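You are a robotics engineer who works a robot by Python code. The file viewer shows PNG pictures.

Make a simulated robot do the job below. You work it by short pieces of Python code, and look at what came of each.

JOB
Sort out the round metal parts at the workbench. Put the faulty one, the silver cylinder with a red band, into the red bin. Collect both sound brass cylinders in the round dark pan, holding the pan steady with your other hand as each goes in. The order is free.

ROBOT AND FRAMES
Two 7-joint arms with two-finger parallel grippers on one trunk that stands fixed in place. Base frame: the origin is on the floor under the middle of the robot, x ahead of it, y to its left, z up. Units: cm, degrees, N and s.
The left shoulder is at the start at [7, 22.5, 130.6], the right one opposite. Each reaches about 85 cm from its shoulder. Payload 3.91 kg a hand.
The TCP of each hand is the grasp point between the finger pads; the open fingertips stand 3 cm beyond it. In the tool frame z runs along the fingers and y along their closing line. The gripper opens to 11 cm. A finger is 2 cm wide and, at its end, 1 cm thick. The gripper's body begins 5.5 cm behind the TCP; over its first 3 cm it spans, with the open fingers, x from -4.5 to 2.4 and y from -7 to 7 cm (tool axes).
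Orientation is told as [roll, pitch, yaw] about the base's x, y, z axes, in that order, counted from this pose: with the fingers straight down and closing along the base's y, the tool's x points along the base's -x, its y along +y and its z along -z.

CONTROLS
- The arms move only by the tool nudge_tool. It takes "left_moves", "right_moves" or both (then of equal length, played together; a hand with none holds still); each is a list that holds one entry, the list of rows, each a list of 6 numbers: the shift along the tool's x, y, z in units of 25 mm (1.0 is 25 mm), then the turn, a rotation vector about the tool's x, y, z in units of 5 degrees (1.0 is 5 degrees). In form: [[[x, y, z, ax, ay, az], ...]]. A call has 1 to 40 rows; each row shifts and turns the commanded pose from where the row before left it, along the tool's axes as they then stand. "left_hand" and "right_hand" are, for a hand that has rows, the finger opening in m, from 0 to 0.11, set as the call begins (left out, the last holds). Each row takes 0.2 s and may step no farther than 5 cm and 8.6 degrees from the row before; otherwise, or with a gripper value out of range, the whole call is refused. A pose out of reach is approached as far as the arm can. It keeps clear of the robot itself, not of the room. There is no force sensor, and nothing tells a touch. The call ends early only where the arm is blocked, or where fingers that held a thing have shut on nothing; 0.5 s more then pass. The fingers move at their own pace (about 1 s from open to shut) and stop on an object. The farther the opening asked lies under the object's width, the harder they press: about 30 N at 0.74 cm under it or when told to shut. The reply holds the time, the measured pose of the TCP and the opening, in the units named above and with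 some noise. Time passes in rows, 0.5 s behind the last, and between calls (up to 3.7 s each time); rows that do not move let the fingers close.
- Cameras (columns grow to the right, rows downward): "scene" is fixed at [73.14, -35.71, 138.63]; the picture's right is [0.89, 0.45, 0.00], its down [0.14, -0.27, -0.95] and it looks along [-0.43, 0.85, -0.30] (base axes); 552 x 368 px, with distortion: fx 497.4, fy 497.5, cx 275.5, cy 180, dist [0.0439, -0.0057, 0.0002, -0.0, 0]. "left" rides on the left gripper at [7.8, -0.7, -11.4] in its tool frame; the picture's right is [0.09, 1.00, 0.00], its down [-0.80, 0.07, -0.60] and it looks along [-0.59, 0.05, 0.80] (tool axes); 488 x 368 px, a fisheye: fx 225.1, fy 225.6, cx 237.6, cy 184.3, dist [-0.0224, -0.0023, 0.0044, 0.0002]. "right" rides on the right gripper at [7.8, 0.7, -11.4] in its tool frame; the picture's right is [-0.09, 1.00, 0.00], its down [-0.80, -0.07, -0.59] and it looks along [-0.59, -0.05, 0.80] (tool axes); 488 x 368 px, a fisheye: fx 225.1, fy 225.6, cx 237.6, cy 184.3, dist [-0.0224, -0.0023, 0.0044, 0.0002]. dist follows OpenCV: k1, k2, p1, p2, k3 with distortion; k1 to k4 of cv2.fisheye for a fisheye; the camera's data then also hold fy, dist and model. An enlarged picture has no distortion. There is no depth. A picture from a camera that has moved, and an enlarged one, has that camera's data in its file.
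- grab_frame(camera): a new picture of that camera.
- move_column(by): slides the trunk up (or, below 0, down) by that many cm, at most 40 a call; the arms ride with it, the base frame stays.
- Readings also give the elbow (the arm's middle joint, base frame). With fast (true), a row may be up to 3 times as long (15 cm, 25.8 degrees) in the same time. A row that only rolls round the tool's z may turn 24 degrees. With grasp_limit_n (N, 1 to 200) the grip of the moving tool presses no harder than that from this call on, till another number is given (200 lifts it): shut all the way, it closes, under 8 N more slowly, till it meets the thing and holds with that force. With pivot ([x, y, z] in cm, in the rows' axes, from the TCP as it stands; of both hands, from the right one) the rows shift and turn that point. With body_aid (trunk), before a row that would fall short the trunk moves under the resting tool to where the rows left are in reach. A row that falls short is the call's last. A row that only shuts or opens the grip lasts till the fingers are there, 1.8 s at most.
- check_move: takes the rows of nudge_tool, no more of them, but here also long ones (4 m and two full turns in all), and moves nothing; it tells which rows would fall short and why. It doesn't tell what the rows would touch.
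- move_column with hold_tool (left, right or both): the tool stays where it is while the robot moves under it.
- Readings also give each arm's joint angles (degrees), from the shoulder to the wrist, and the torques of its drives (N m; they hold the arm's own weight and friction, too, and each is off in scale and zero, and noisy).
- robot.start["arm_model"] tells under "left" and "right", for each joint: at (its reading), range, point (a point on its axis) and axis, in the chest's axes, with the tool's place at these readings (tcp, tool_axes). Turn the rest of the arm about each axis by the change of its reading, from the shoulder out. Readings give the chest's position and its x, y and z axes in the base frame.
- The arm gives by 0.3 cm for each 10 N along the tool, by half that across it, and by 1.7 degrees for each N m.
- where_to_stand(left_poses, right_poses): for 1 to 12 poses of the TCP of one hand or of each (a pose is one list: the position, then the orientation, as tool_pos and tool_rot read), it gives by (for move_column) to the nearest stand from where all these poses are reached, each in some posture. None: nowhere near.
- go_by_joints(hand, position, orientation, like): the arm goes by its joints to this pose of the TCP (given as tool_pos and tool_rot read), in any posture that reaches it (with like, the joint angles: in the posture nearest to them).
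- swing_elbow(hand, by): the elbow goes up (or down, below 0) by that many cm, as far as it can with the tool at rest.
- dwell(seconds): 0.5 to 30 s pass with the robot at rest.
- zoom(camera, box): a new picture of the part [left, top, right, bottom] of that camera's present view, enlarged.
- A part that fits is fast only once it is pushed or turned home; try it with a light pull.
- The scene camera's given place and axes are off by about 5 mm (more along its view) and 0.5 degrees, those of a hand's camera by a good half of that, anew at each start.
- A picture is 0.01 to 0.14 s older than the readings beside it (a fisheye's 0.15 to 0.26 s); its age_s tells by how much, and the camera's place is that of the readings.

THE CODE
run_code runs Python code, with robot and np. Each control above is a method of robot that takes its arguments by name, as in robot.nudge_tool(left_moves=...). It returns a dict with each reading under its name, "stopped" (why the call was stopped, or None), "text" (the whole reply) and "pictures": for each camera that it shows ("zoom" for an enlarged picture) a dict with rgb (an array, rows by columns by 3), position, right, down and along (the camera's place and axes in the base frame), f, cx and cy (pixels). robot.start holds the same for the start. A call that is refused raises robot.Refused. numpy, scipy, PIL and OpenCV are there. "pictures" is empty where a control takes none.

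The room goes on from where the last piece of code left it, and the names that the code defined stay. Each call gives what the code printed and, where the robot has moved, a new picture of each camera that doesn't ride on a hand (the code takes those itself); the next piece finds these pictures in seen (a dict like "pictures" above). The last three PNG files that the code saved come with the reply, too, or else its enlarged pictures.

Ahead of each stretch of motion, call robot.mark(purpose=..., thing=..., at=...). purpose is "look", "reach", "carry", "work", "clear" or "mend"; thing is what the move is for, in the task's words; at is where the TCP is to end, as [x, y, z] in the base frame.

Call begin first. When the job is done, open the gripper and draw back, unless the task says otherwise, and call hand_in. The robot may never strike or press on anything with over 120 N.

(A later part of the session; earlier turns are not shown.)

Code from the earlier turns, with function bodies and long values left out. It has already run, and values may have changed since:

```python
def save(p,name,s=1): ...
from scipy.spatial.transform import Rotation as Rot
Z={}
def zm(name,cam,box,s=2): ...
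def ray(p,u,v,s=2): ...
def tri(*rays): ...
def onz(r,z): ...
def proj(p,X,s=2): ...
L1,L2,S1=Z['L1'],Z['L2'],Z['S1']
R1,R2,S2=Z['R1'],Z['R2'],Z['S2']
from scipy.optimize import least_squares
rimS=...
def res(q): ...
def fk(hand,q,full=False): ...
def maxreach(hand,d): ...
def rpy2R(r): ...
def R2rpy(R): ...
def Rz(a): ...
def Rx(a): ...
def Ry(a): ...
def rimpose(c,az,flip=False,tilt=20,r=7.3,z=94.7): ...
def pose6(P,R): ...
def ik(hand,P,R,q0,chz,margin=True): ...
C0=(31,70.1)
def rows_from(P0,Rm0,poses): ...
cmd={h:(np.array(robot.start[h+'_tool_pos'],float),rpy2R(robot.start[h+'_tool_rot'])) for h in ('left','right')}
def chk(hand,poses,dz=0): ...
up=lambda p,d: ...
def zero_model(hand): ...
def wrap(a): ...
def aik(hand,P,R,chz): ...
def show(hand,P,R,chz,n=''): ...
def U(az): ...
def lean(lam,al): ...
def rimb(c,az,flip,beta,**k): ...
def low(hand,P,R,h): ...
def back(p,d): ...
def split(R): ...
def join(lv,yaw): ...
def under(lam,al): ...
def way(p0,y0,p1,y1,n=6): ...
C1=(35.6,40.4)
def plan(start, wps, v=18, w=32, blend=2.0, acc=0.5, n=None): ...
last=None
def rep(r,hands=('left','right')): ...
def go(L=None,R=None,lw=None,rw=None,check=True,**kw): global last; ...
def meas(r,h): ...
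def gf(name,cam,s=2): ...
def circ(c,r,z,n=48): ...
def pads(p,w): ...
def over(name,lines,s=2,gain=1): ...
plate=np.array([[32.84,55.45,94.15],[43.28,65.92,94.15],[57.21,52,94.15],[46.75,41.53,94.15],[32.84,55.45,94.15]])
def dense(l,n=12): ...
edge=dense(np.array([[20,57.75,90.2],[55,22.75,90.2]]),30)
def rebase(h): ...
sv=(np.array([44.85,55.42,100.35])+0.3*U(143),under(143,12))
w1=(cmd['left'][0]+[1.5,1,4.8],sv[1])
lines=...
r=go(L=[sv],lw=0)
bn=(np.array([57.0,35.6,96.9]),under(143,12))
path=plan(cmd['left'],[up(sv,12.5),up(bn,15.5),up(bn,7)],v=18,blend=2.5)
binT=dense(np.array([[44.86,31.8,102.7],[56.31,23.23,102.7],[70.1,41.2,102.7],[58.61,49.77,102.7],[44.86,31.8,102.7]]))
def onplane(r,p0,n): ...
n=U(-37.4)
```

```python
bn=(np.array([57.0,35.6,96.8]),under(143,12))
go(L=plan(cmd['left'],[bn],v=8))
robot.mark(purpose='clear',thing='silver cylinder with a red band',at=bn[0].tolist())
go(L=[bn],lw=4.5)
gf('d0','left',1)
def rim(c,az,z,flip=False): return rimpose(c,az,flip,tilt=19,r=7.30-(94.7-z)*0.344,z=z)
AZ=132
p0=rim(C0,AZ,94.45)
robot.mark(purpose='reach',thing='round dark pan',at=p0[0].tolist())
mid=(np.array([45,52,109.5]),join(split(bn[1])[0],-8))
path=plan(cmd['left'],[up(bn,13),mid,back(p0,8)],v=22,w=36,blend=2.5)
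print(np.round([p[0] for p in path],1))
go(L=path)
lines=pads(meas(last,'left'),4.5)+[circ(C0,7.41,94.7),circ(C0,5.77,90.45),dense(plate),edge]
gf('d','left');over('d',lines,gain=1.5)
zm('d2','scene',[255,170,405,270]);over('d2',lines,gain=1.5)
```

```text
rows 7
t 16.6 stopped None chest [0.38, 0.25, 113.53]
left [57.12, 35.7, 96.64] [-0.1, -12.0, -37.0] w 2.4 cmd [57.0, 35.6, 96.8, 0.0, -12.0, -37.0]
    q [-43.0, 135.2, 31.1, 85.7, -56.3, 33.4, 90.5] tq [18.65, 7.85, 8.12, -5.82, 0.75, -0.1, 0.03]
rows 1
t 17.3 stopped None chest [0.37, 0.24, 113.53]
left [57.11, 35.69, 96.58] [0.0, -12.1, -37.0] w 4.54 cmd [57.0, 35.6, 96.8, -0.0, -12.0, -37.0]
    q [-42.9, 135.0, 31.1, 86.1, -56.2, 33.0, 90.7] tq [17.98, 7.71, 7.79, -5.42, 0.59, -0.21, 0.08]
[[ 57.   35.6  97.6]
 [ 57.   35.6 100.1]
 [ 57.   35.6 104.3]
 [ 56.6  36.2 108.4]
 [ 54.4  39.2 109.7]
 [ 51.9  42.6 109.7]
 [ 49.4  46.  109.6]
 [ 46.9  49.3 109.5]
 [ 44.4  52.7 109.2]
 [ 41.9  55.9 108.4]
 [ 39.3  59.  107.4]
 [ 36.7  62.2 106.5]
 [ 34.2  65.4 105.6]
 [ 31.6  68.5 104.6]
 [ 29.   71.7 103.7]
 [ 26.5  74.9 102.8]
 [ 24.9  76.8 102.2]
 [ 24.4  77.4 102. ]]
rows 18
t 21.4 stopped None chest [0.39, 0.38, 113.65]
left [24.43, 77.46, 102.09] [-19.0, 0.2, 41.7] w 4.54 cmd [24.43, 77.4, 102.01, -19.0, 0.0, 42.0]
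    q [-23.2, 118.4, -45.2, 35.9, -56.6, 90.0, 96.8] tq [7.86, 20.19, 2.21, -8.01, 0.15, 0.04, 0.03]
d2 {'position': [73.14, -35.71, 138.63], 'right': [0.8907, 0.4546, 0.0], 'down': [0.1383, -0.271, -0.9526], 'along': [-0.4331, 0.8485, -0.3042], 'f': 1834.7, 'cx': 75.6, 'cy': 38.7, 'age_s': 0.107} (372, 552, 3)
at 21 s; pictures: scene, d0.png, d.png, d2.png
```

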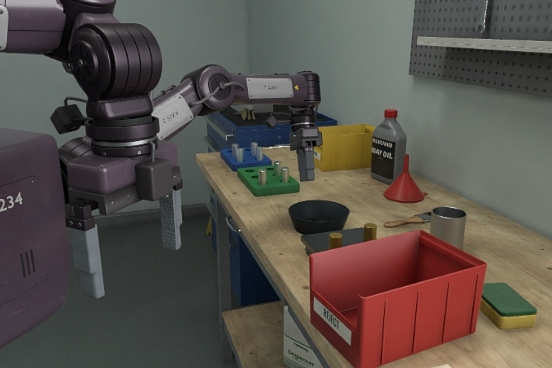

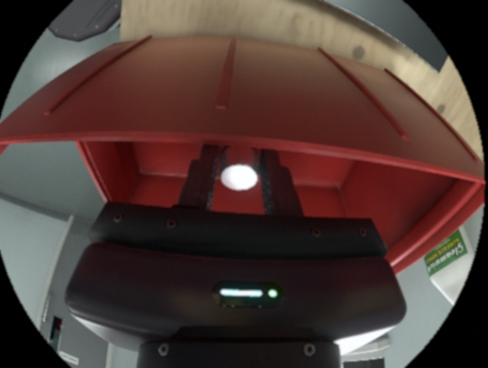

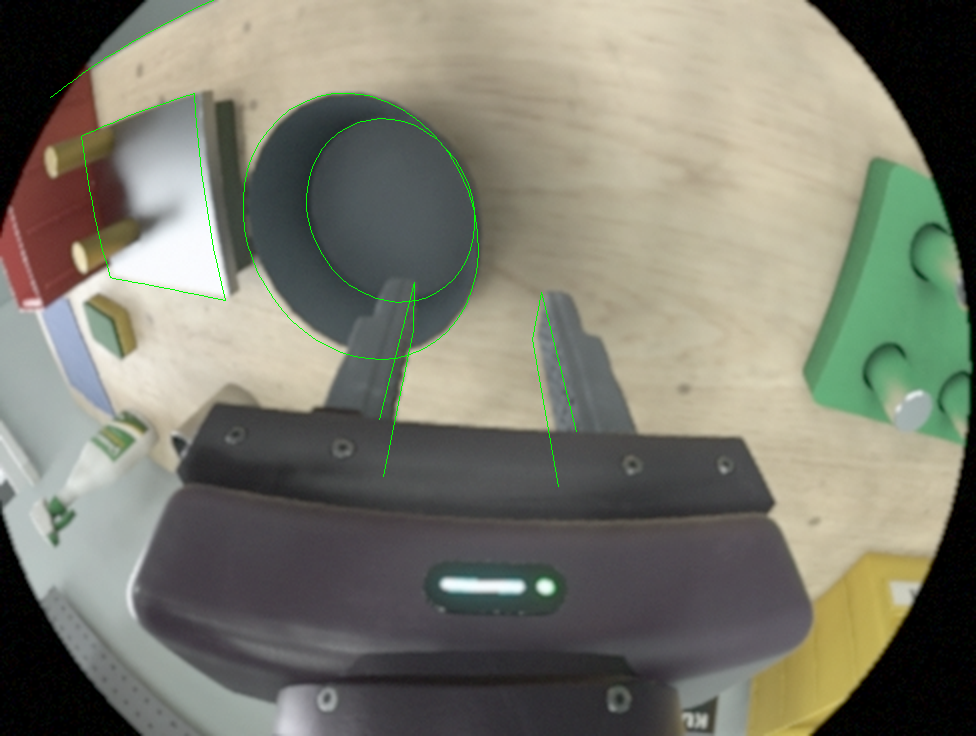

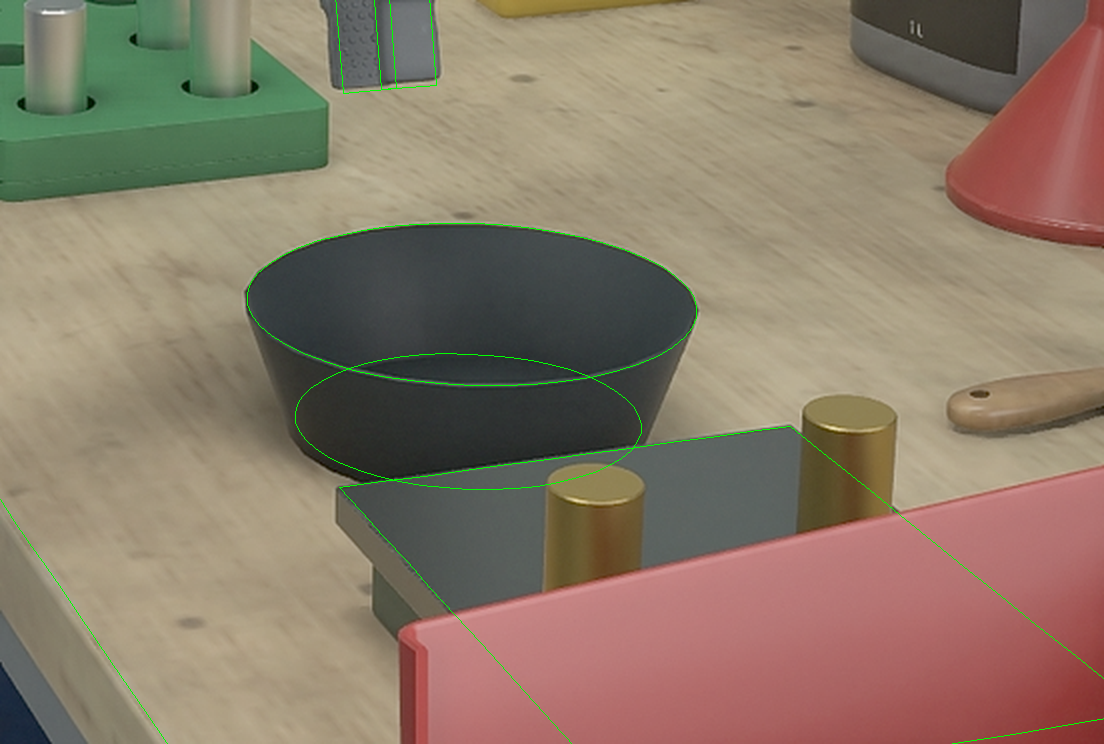

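```python
go(L=plan(cmd['left'],[p0],v=9),lw=2.6)
lines=pads(meas(last,'left'),2.6)+[circ(C0,7.41,94.7),circ(C0,5.77,90.45),dense(plate),edge]
zm('e1','left',[100,40,320,230]);over('e1',lines,gain=1.6)
zm('e2','scene',[270,165,380,240]);over('e2',lines,gain=1.6)
```

```text
rows 7
t 23.1 stopped None chest [0.39, 0.38, 113.65]
left [26.31, 75.66, 94.32] [-19.1, -0.2, 42.1] w 2.61 cmd [26.17, 75.46, 94.45, -19.0, 0.0, 42.0]
    q [-15.5, 111.7, -35.0, 43.4, -63.9, 70.0, 95.2] tq [7.84, 20.87, 3.31, -6.52, 0.13, 0.16, 0.02]
e1 {'position': [18.38, 72.5, 105.47], 'right': [-0.6958, 0.6398, -0.3263], 'down': [0.4181, 0.7302, 0.5403], 'along': [0.584, 0.2394, -0.7756], 'f': 367.0, 'cx': 319.4, 'cy': 367.2, 'age_s': 0.211} (488, 488, 3)
e2 {'position': [73.14, -35.71, 138.63], 'right': [0.8907, 0.4546, 0.0], 'down': [0.1383, -0.271, -0.9526], 'along': [-0.4331, 0.8485, -0.3042], 'f': 2469.4, 'cx': 30.7, 'cy': 74.4, 'age_s': 0.119} (372, 552, 3)
at 23 s; pictures: scene, e1.png, e2.png
```

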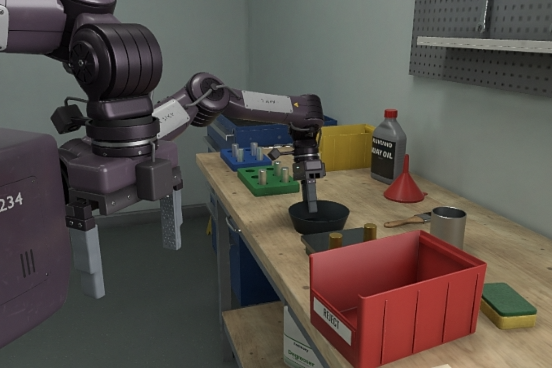

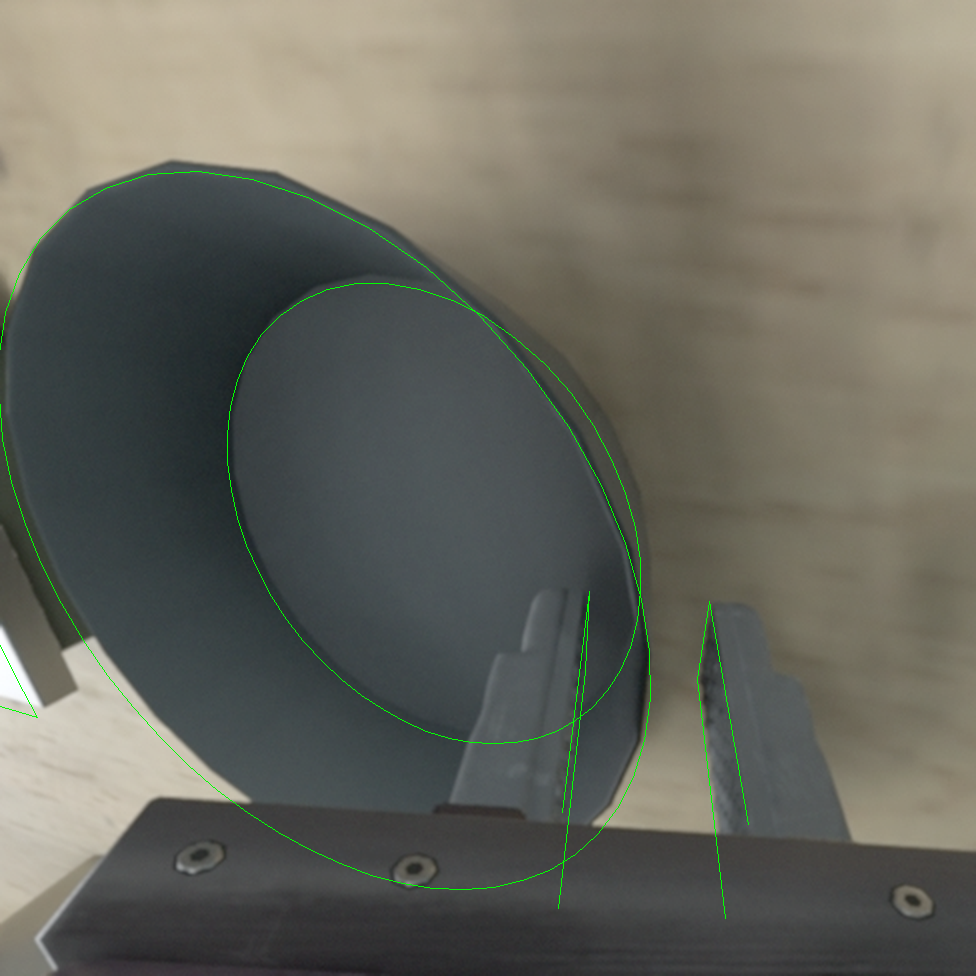

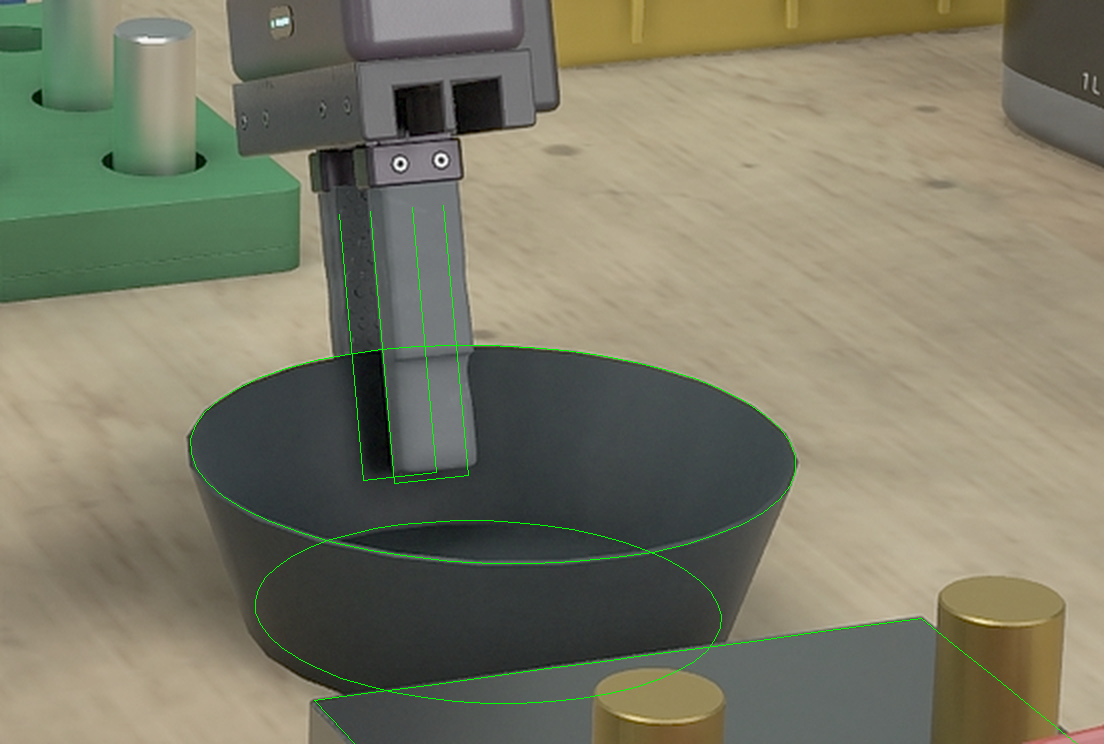

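```python
r=go(L=[p0],lw=0);gP=meas(r,'left');tq0=r['left_joint torques']
print(r['left_grip_width'])
robot.mark(purpose='carry',thing='round dark pan',at=rim(C1,AZ,94.45)[0].tolist())
def pp(c,dz=0): return up(rim(c,AZ,94.45),dz)
go(L=plan(cmd['left'],[pp(C0,1.3),pp((25.3,63),1.3)],v=9,blend=0.7))
def carried(lines,g,now): return [(l-g[0])@g[1]@now[1].T+now[0] for l in lines]
panl=[circ(C0,7.41,94.7),circ(C0,5.77,90.45),circ(C0,5.92,90.2)]
lines=pads(meas(last,'left'),0.3)+carried(panl,gP,meas(last,'left'))+[dense(plate),edge]
zm('f1','left',[100,40,320,230]);over('f1',lines,gain=1.6)
zm('f2','scene',[235,165,345,240]);over('f2',lines,gain=1.6)
```

```text
rows 1
t 24.1 stopped None chest [0.38, 0.36, 113.65]
left [26.31, 75.68, 94.34] [-19.1, -0.2, 42.1] w 0.28 cmd [26.17, 75.46, 94.45, -19.0, 0.0, 42.0]
    q [-15.8, 111.7, -34.9, 43.3, -63.7, 70.2, 95.3] tq [7.64, 19.85, 3.29, -6.68, 0.14, -0.06, 0.04]
0.28
rows 9
t 26.2 stopped None chest [0.27, 0.36, 113.62]
left [20.57, 68.44, 95.73] [-19.0, -0.1, 42.1] w 0.26 cmd [20.47, 68.36, 95.75, -19.0, 0.0, 42.0]
    q [36.1, 122.8, -64.0, 76.0, -70.5, 49.4, 98.7] tq [2.31, 15.94, 7.65, -5.16, 0.18, 0.37, 0.06]
f1 {'position': [12.56, 65.35, 106.62], 'right': [-0.6973, 0.6398, -0.3233], 'down': [0.4193, 0.7298, 0.5401], 'along': [0.5814, 0.241, -0.7771], 'f': 367.0, 'cx': 319.4, 'cy': 367.2, 'age_s': 0.203} (488, 488, 3)
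f2 {'position': [73.14, -35.71, 138.63], 'right': [0.8907, 0.4546, 0.0], 'down': [0.1383, -0.271, -0.9526], 'along': [-0.4331, 0.8485, -0.3042], 'f': 2469.4, 'cx': 204.0, 'cy': 74.4, 'age_s': 0.077} (372, 552, 3)
at 26 s; pictures: scene, f1.png, f2.png
```

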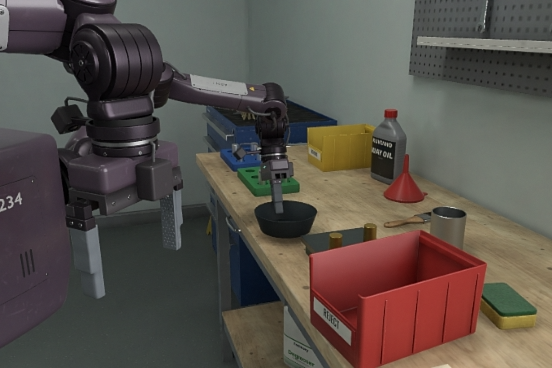

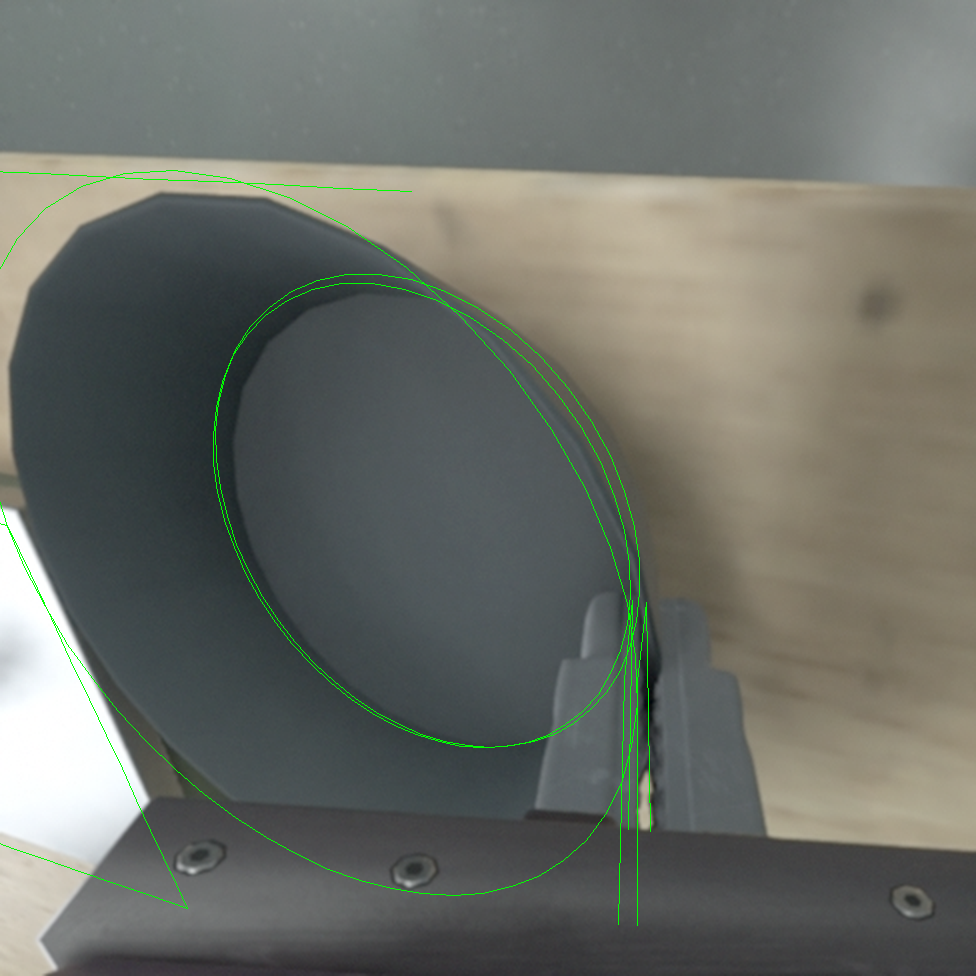

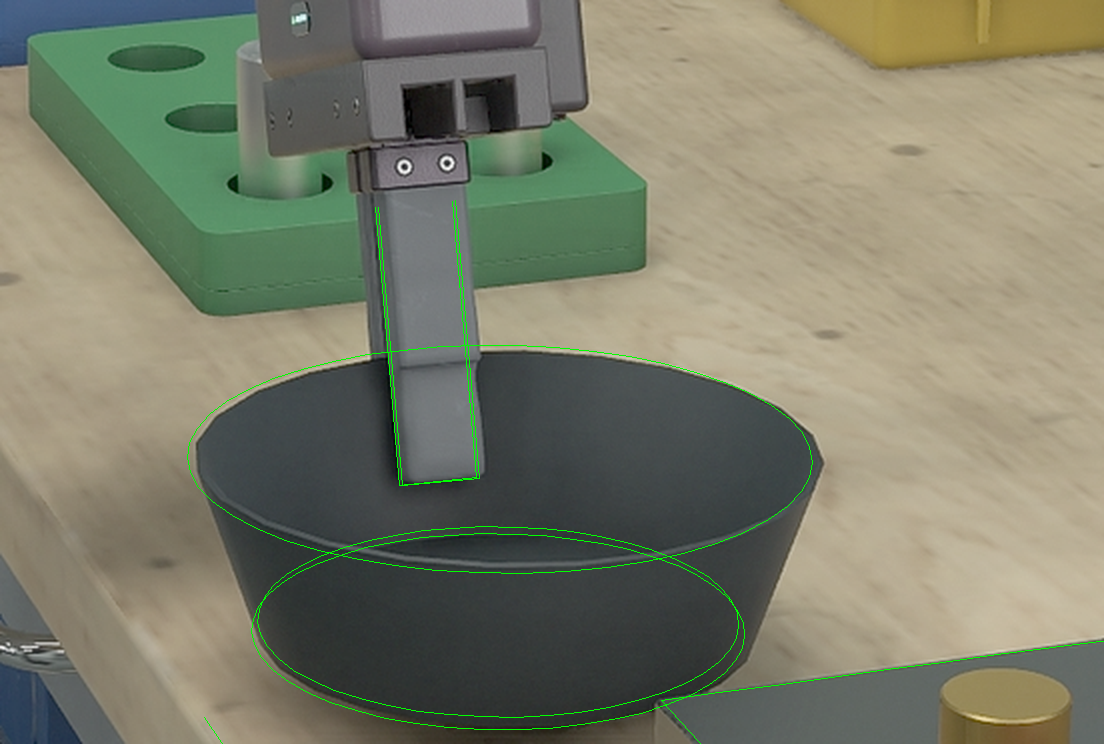

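```python
def circ3(q,r,dz=0,n=720):
    Rm=Rot.from_rotvec([q[3],q[4],0],degrees=True).as_matrix()
    return circ((0,0),r,dz,n)@Rm.T+q[:3]
def fitrim(obs,q0,r=7.45):
    def res(q):
        out=[];C=circ3(q,r,0,360)
        for p,pts in obs:
            uv=proj(p,C);a=uv[:-1];d=np.diff(uv,axis=0)
            for x in pts:
                t=np.clip(((x-a)*d).sum(1)/(d*d).sum(1),0,1);e=x-a-t[:,None]*d;j=np.argmin((e*e).sum(1))
                dep=(C[j]-p['position'])@p['along']
                out.append((d[j,0]*e[j,1]-d[j,1]*e[j,0])/np.linalg.norm(d[j])/2/p['f']*dep)
        return out
    s=least_squares(res,q0);return np.round(s.x,2),round(float(np.abs(s.fun).max()),2)
f1p=[(160,192),(270,198),(382,243),(79,227),(29,290),(10,368),(12,450),(31,534),(60,597),(100,660),(160,738),(230,796)]
f2p=[(196,447),(212,416),(258,388),(320,366),(500,351),(590,355),(680,371),(765,401),(812,434),(823,463),(805,495),(760,527),(690,550),(600,565),(500,570),(410,566),(300,545),(230,512),(199,478)]
print('both',fitrim([(Z['f1'],f1p),(Z['f2'],f2p)],[25.3,63,96,0,0]))
print('hand',fitrim([(Z['f1'],f1p+[(652,640)])],[25.3,63,96,0,0]))
print('scene',fitrim([(Z['f2'],f2p)],[25.3,63,96,0,0]))
e1p=[(172,160),(277,172),(390,226),(88,190),(35,245),(8,322),(6,415),(22,495),(55,575),(95,637),(160,722),(250,798),(650,665),(640,745),(612,805)]
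print('before hand',fitrim([(Z['e1'],e1p)],[31,70,94.7,0,0]))
print('before scene',fitrim([(S1,rimS)],[31,70,94.7,0,0]))
print('before both',fitrim([(Z['e1'],e1p),(S1,rimS)],[31,70,94.7,0,0]))
def rgrip(c,az=-148,be=57,zr=94.7):
    P,R=rimpose(c,az,False,tilt=19,r=7.30,z=zr)
    P=P+0.47*U(az+90)+0.4*R[:,2]-0.24*R[:,1]
    return P,R@Ry(-be)
pR=rgrip(C1);preR=up(back(pR,8),2.5);print(np.round(pose6(*pR),1),np.round(preR[0],1))
pathR=plan(cmd['right'],[preR],v=18,w=34)
print(len(pathR),robot.check_move(right_moves=[rows_from(*cmd['right'],pathR+plan(preR,[pR])+[(pR[0]+[0,k,0],pR[1]) for k in (1,2,3)])])['text'])
```

```text
both (array([25.13, 63.38, 95.84, -0.61,  0.17]), 0.14)
hand (array([25.42, 63.03, 95.44, -0.81, -1.03]), 0.05)
scene (array([25.47, 62.78, 96.12, -0.72, -0.2 ]), 0.08)
before hand (array([ 3.103e+01,  6.992e+01,  9.435e+01, -4.300e-01,  6.000e-02]), 0.04)
before scene (array([ 3.084e+01,  7.038e+01,  9.459e+01,  1.000e-02, -3.000e-02]), 0.07)
before both (array([30.9 , 70.09, 94.65,  0.15,  0.63]), 0.21)
[ 30.   36.3  94.4 -32.3 -52.5 148.6] [ 32.3  29.9 101. ]
24 right hand would fall short: row 33 (row 33: the arm would meet the robot's body; short by 0.9 cm and 0.0 degrees; the last pose is in reach with the trunk moved by -5.0 cm; with body_aid the robot looks for a place from which the rows are in reach)
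at 26 s; pictures: scene
```

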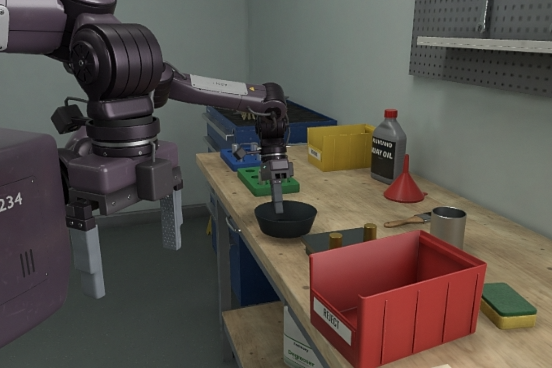

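```python
def rim(c,az,z,flip=False,tilt=18.4): return rimpose(c,az,flip,tilt=tilt,r=7.30-(94.7-z)*0.344,z=z)
Cc=(C1[0]-0.15,C1[1]-0.2)
p1=pp(Cc,0.05)
pathL=plan(cmd['left'],[pp((22.5,57),1.3),pp((24.5,50),1.3),pp((Cc[0]-0.8,Cc[1]+0.6),1.3),p1],v=10,blend=1.0,n=24)
print(np.round([p[0][:]-7.21*U(AZ) for p in pathL],1))
robot.mark(purpose='carry',thing='round dark pan',at=p1[0].tolist())
go(L=pathL,R=pathR,rw=3.6)
panl=[circ(C1,7.45,94.65),circ(C1,5.77,90.45),circ(C1,5.92,90.2)]
lines=pads(meas(last,'left'),0.3)+pads(meas(last,'right'),3.6)+panl+[dense(plate),edge]
gf('g1','left');over('g1',lines,gain=1.5)
gf('g3','right');over('g3',lines,gain=1.5)
zm('g2','scene',[200,170,350,290]);over('g2',lines,gain=1.5)
```

```text
[[25.2 62.8 95.8]
 [24.8 62.  95.8]
 [24.3 60.8 95.8]
 [23.7 59.6 95.8]
 [23.2 58.4 95.8]
 [22.8 57.1 95.8]
 [22.9 55.8 95.8]
 [23.2 54.5 95.8]
 [23.6 53.2 95.8]
 [23.9 52.  95.8]
 [24.4 50.7 95.8]
 [25.1 49.6 95.8]
 [26.  48.6 95.8]
 [27.  47.7 95.8]
 [28.  46.8 95.8]
 [29.  46.  95.8]
 [30.  45.1 95.8]
 [30.9 44.2 95.8]
 [31.9 43.3 95.7]
 [32.9 42.4 95.7]
 [33.9 41.5 95.7]
 [34.8 40.7 95.2]
 [35.3 40.3 94.7]
 [35.4 40.2 94.5]]
rows 24
t 32.0 stopped None chest [0.3, 0.32, 113.65]
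left [30.78, 45.63, 94.37] [-18.6, -0.3, 42.1] w 0.26 cmd [30.62, 45.56, 94.5, -18.4, -0.0, 42.0]
    q [58.4, 121.3, -58.6, 123.2, -68.1, 26.2, 144.9] tq [3.04, 7.36, 7.64, -2.39, 0.73, 0.08, 0.09]
right [32.28, 29.74, 101.13] [-32.5, -52.6, 148.7] w 3.6 cmd [32.31, 29.88, 101.02, -32.3, -52.46, 148.63]
    q [110.3, -1.9, -109.0, 94.7, -5.5, 20.3, 77.6] tq [15.02, 3.05, 8.23, -2.71, 1.65, -0.26, 0.16]
g2 {'position': [73.14, -35.71, 138.63], 'right': [0.8907, 0.4546, 0.0], 'down': [0.1383, -0.271, -0.9526], 'along': [-0.4331, 0.8485, -0.3042], 'f': 1546.9, 'cx': 277.4, 'cy': 31.0, 'age_s': 0.06} (372, 552, 3)
at 32 s; pictures: scene, g1.png, g3.png, g2.png
```

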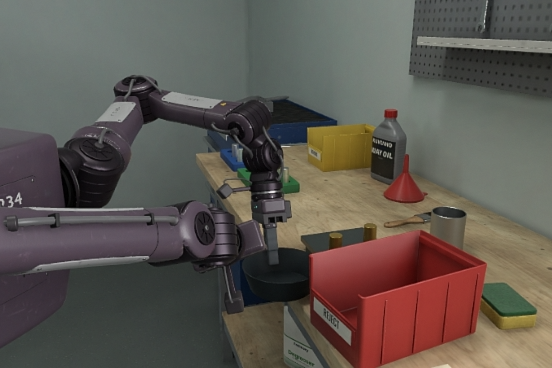

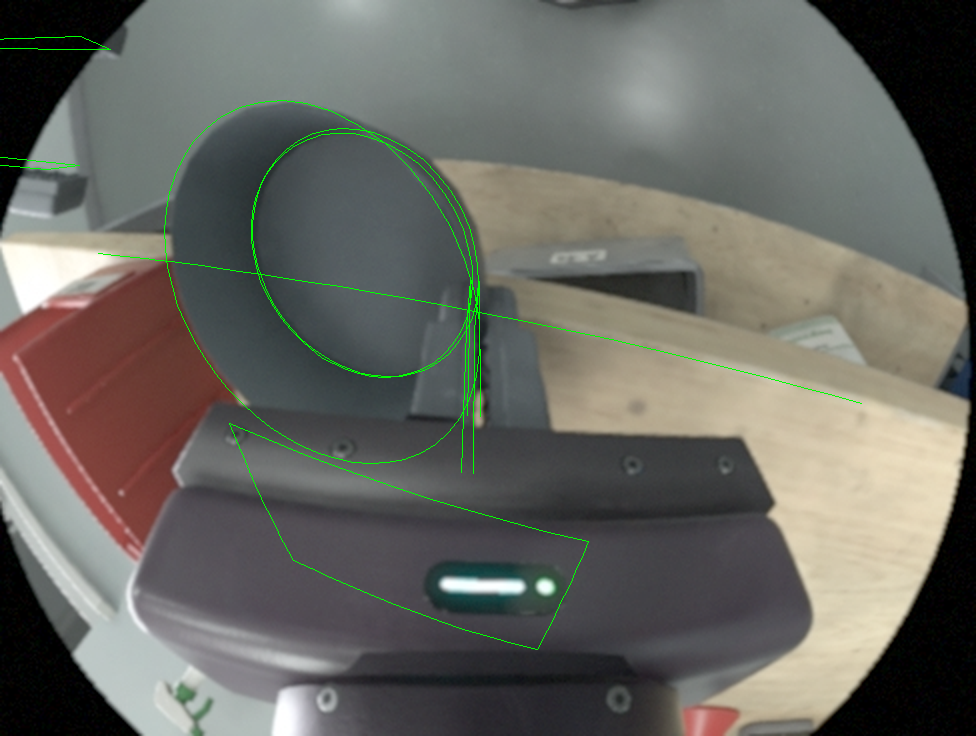

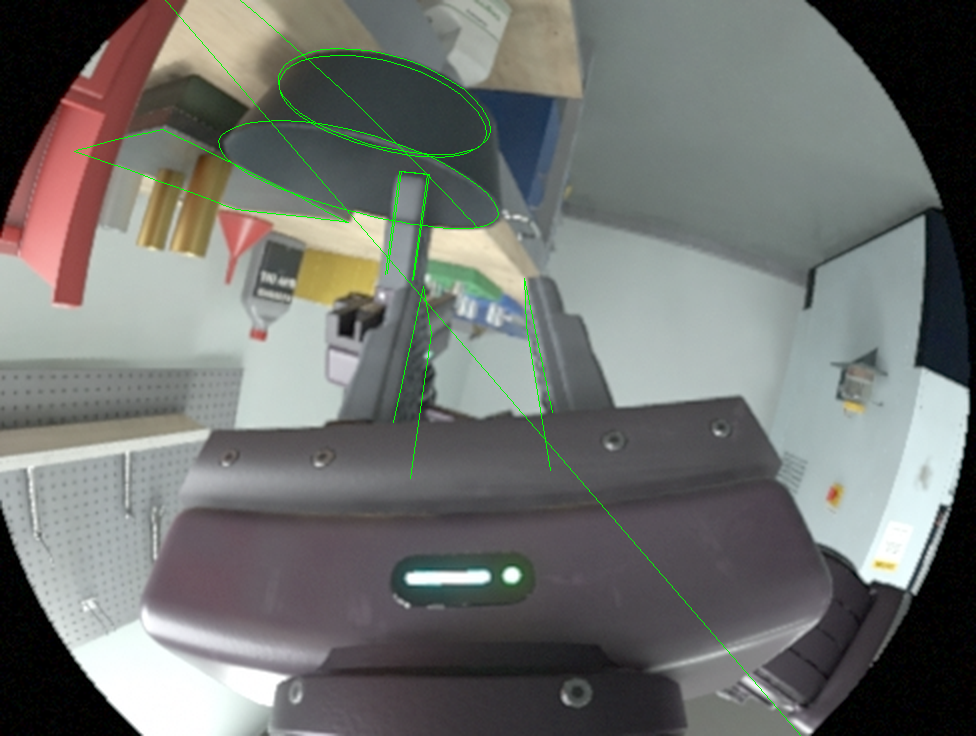

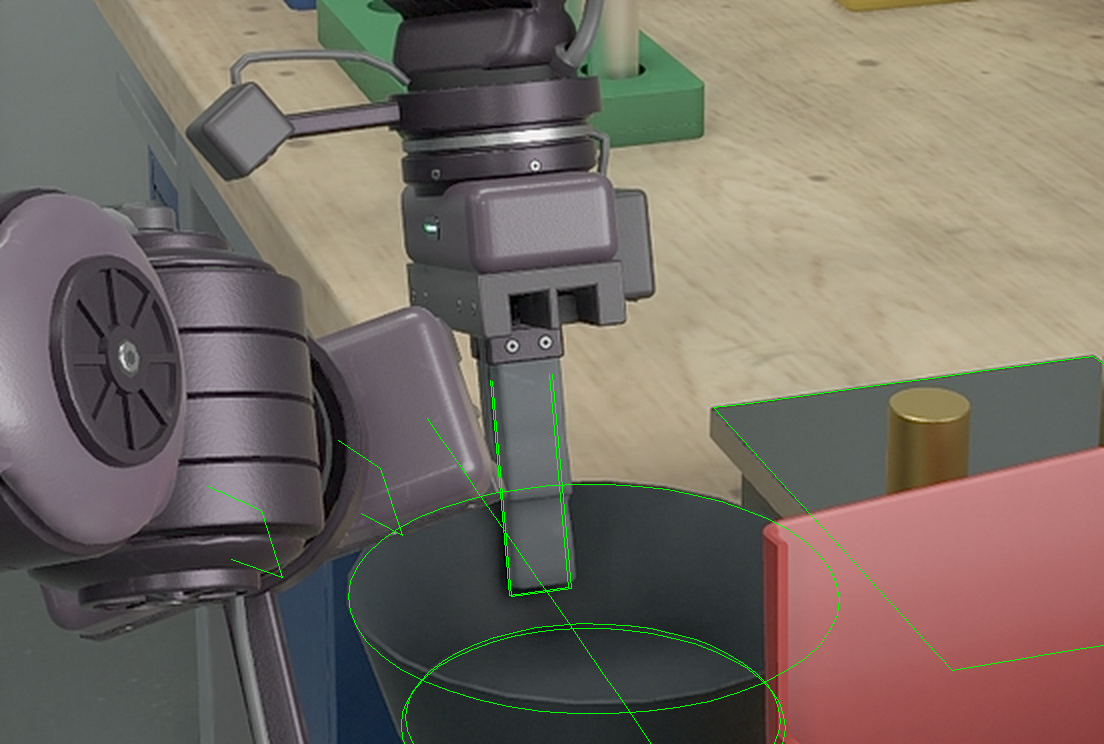

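```python
C1=(35.55,40.5)
pR=rgrip(C1)
robot.mark(purpose='reach',thing='round dark pan',at=pR[0].tolist())
go(R=plan(cmd['right'],[pR],v=9))
panl=[circ(C1,7.45,94.65),circ(C1,5.77,90.45),circ(C1,5.92,90.2)]
lines=pads(meas(last,'left'),0.3)+pads(meas(last,'right'),3.6)+panl
zm('g1','left',[80,10,250,170]);over('g1',lines,gain=1.6)
zm('g3','right',[130,80,310,220]);over('g3',lines,gain=1.6)
zm('g2','scene',[215,225,335,325]);over('g2',lines,gain=1.6)
```

```text
rows 8
t 33.9 stopped None chest [0.31, 0.37, 113.67]
right [29.73, 36.34, 94.48] [-32.5, -52.6, 148.7] w 3.6 cmd [29.91, 36.42, 94.4, -32.3, -52.46, 148.63]
    q [101.9, -16.1, -112.6, 82.6, -3.9, 16.0, 75.1] tq [14.34, 2.74, 7.7, -1.94, 1.69, -0.23, 0.05]
g1 {'position': [22.82, 42.67, 105.38], 'right': [-0.6965, 0.6423, -0.3201], 'down': [0.4186, 0.726, 0.5457], 'along': [0.5829, 0.246, -0.7744], 'f': 379.6, 'cx': 460.8, 'cy': 510.2, 'age_s': 0.214} (488, 488, 3)
g3 {'position': [36.74, 24.31, 93.82], 'right': [-0.8452, -0.469, -0.256], 'down': [-0.1858, -0.1914, 0.9638], 'along': [-0.501, 0.8622, 0.0746], 'f': 521.6, 'cx': 297.9, 'cy': 342.5, 'age_s': 0.197} (488, 488, 3)
g2 {'position': [73.14, -35.71, 138.63], 'right': [0.8907, 0.4546, 0.0], 'down': [0.1383, -0.271, -0.9526], 'along': [-0.4331, 0.8485, -0.3042], 'f': 1861.1, 'cx': 277.9, 'cy': -168.3, 'age_s': 0.088} (372, 552, 3)
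at 34 s; pictures: scene, g1.png, g3.png, g2.png
```

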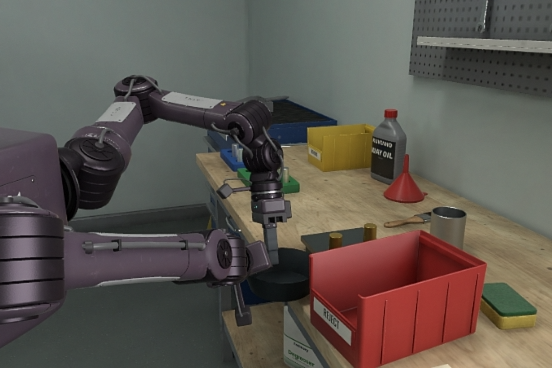

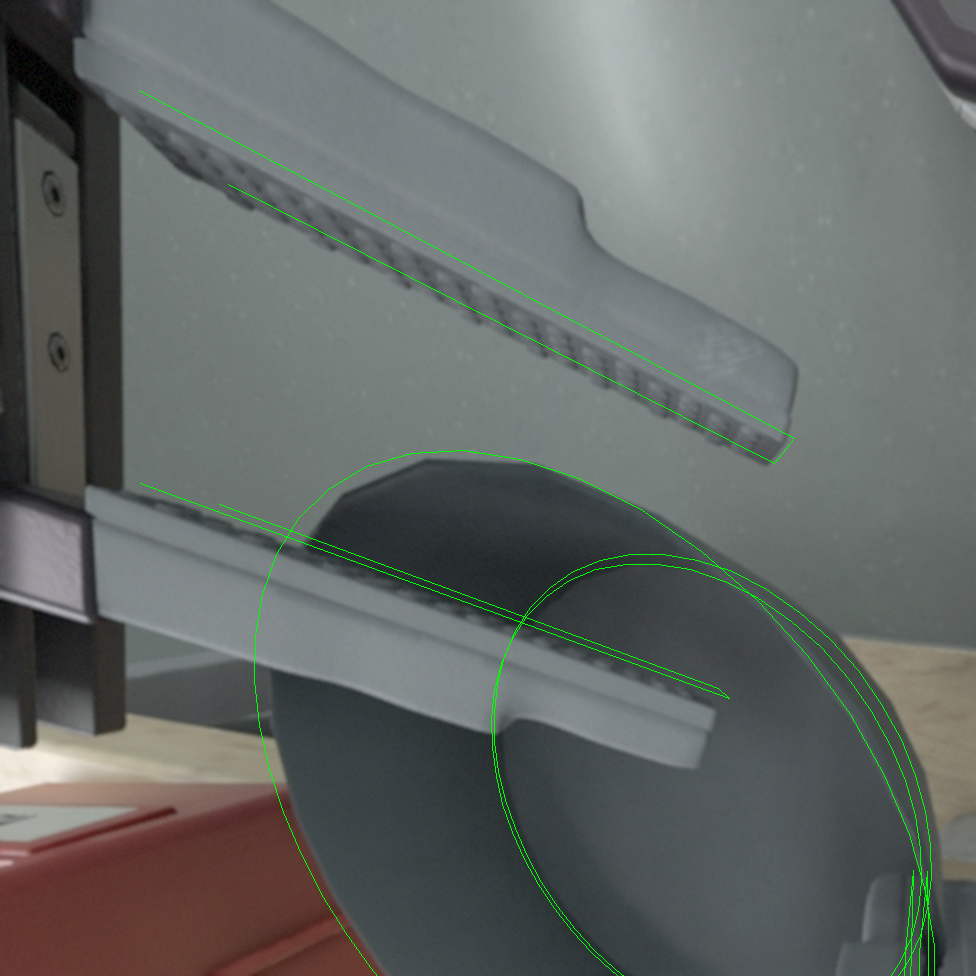

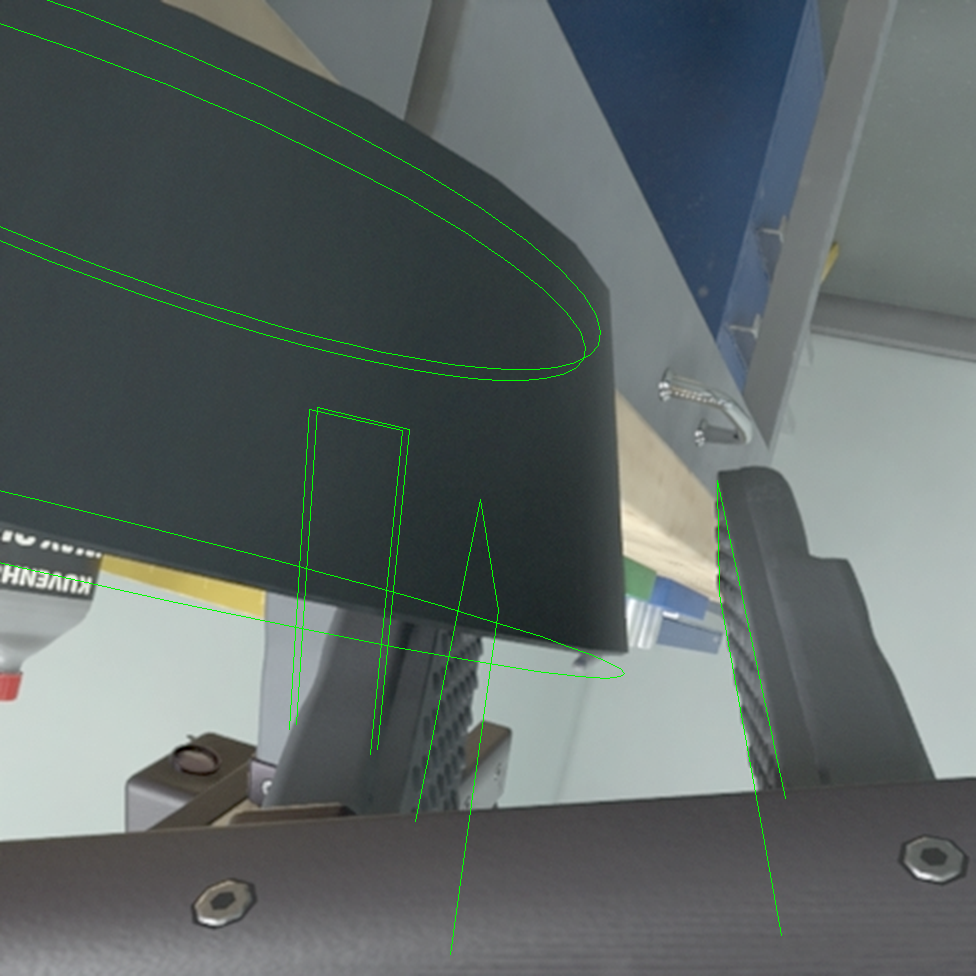

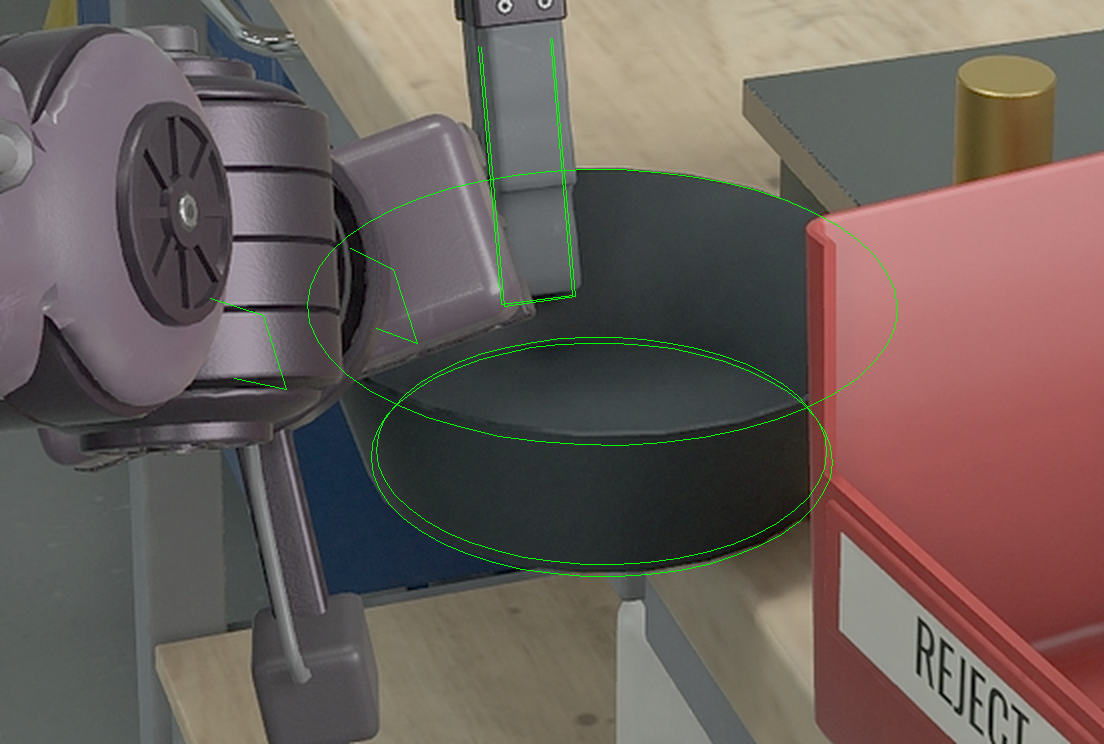

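```python
pR=(pR[0]+0.25*rimpose(C1,-148,tilt=19)[1][:,2],pR[1])
robot.mark(purpose='work',thing='round dark pan (hold it steady)',at=pR[0].tolist())
r=go(R=[pR]*4,rw=0);rep(r,('left',))
lines=pads(meas(last,'left'),0.3)+pads(meas(last,'right'),r['right_grip_width'])+panl
zm('g1','left',[80,10,250,170]);over('g1',lines,gain=1.6)
zm('g3','right',[130,80,310,220]);over('g3',lines,gain=1.6)
zm('g2','scene',[215,225,335,325]);over('g2',lines,gain=1.6)
```

```text
rows 4
t 34.8 stopped None chest [0.3, 0.37, 113.67]
right [29.79, 36.46, 94.3] [-32.2, -52.6, 148.5] w 0.8 cmd [29.98, 36.47, 94.16, -32.3, -52.46, 148.63]
    q [101.6, -16.4, -112.7, 82.0, -4.0, 16.6, 75.0] tq [14.31, 1.78, 8.36, -3.09, 1.77, -0.27, 0.09]
t 34.8 stopped None chest [0.3, 0.37, 113.67]
left [30.78, 45.6, 94.36] [-18.6, -0.4, 41.9] w 0.26 cmd [30.62, 45.56, 94.5, -18.4, -0.0, 42.0]
    q [58.4, 121.3, -58.6, 123.3, -68.1, 26.2, 144.8] tq [3.54, 8.03, 8.11, -3.27, 0.53, 0.01, 0.2]
g1 {'position': [22.79, 42.62, 105.36], 'right': [-0.6941, 0.6454, -0.3189], 'down': [0.4221, 0.7238, 0.5459], 'along': [0.5831, 0.2443, -0.7748], 'f': 379.6, 'cx': 460.8, 'cy': 510.2, 'age_s': 0.212} (488, 488, 3)
g3 {'position': [36.74, 24.36, 93.67], 'right': [-0.8441, -0.4732, -0.252], 'down': [-0.1815, -0.1902, 0.9648], 'along': [-0.5045, 0.8602, 0.0745], 'f': 521.6, 'cx': 297.9, 'cy': 342.5, 'age_s': 0.195} (488, 488, 3)
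g2 {'position': [73.14, -35.71, 138.63], 'right': [0.8907, 0.4546, 0.0], 'down': [0.1383, -0.271, -0.9526], 'along': [-0.4331, 0.8485, -0.3042], 'f': 1861.1, 'cx': 277.9, 'cy': -168.3, 'age_s': 0.119} (372, 552, 3)
at 35 s; pictures: scene, g1.png, g3.png, g2.png
```

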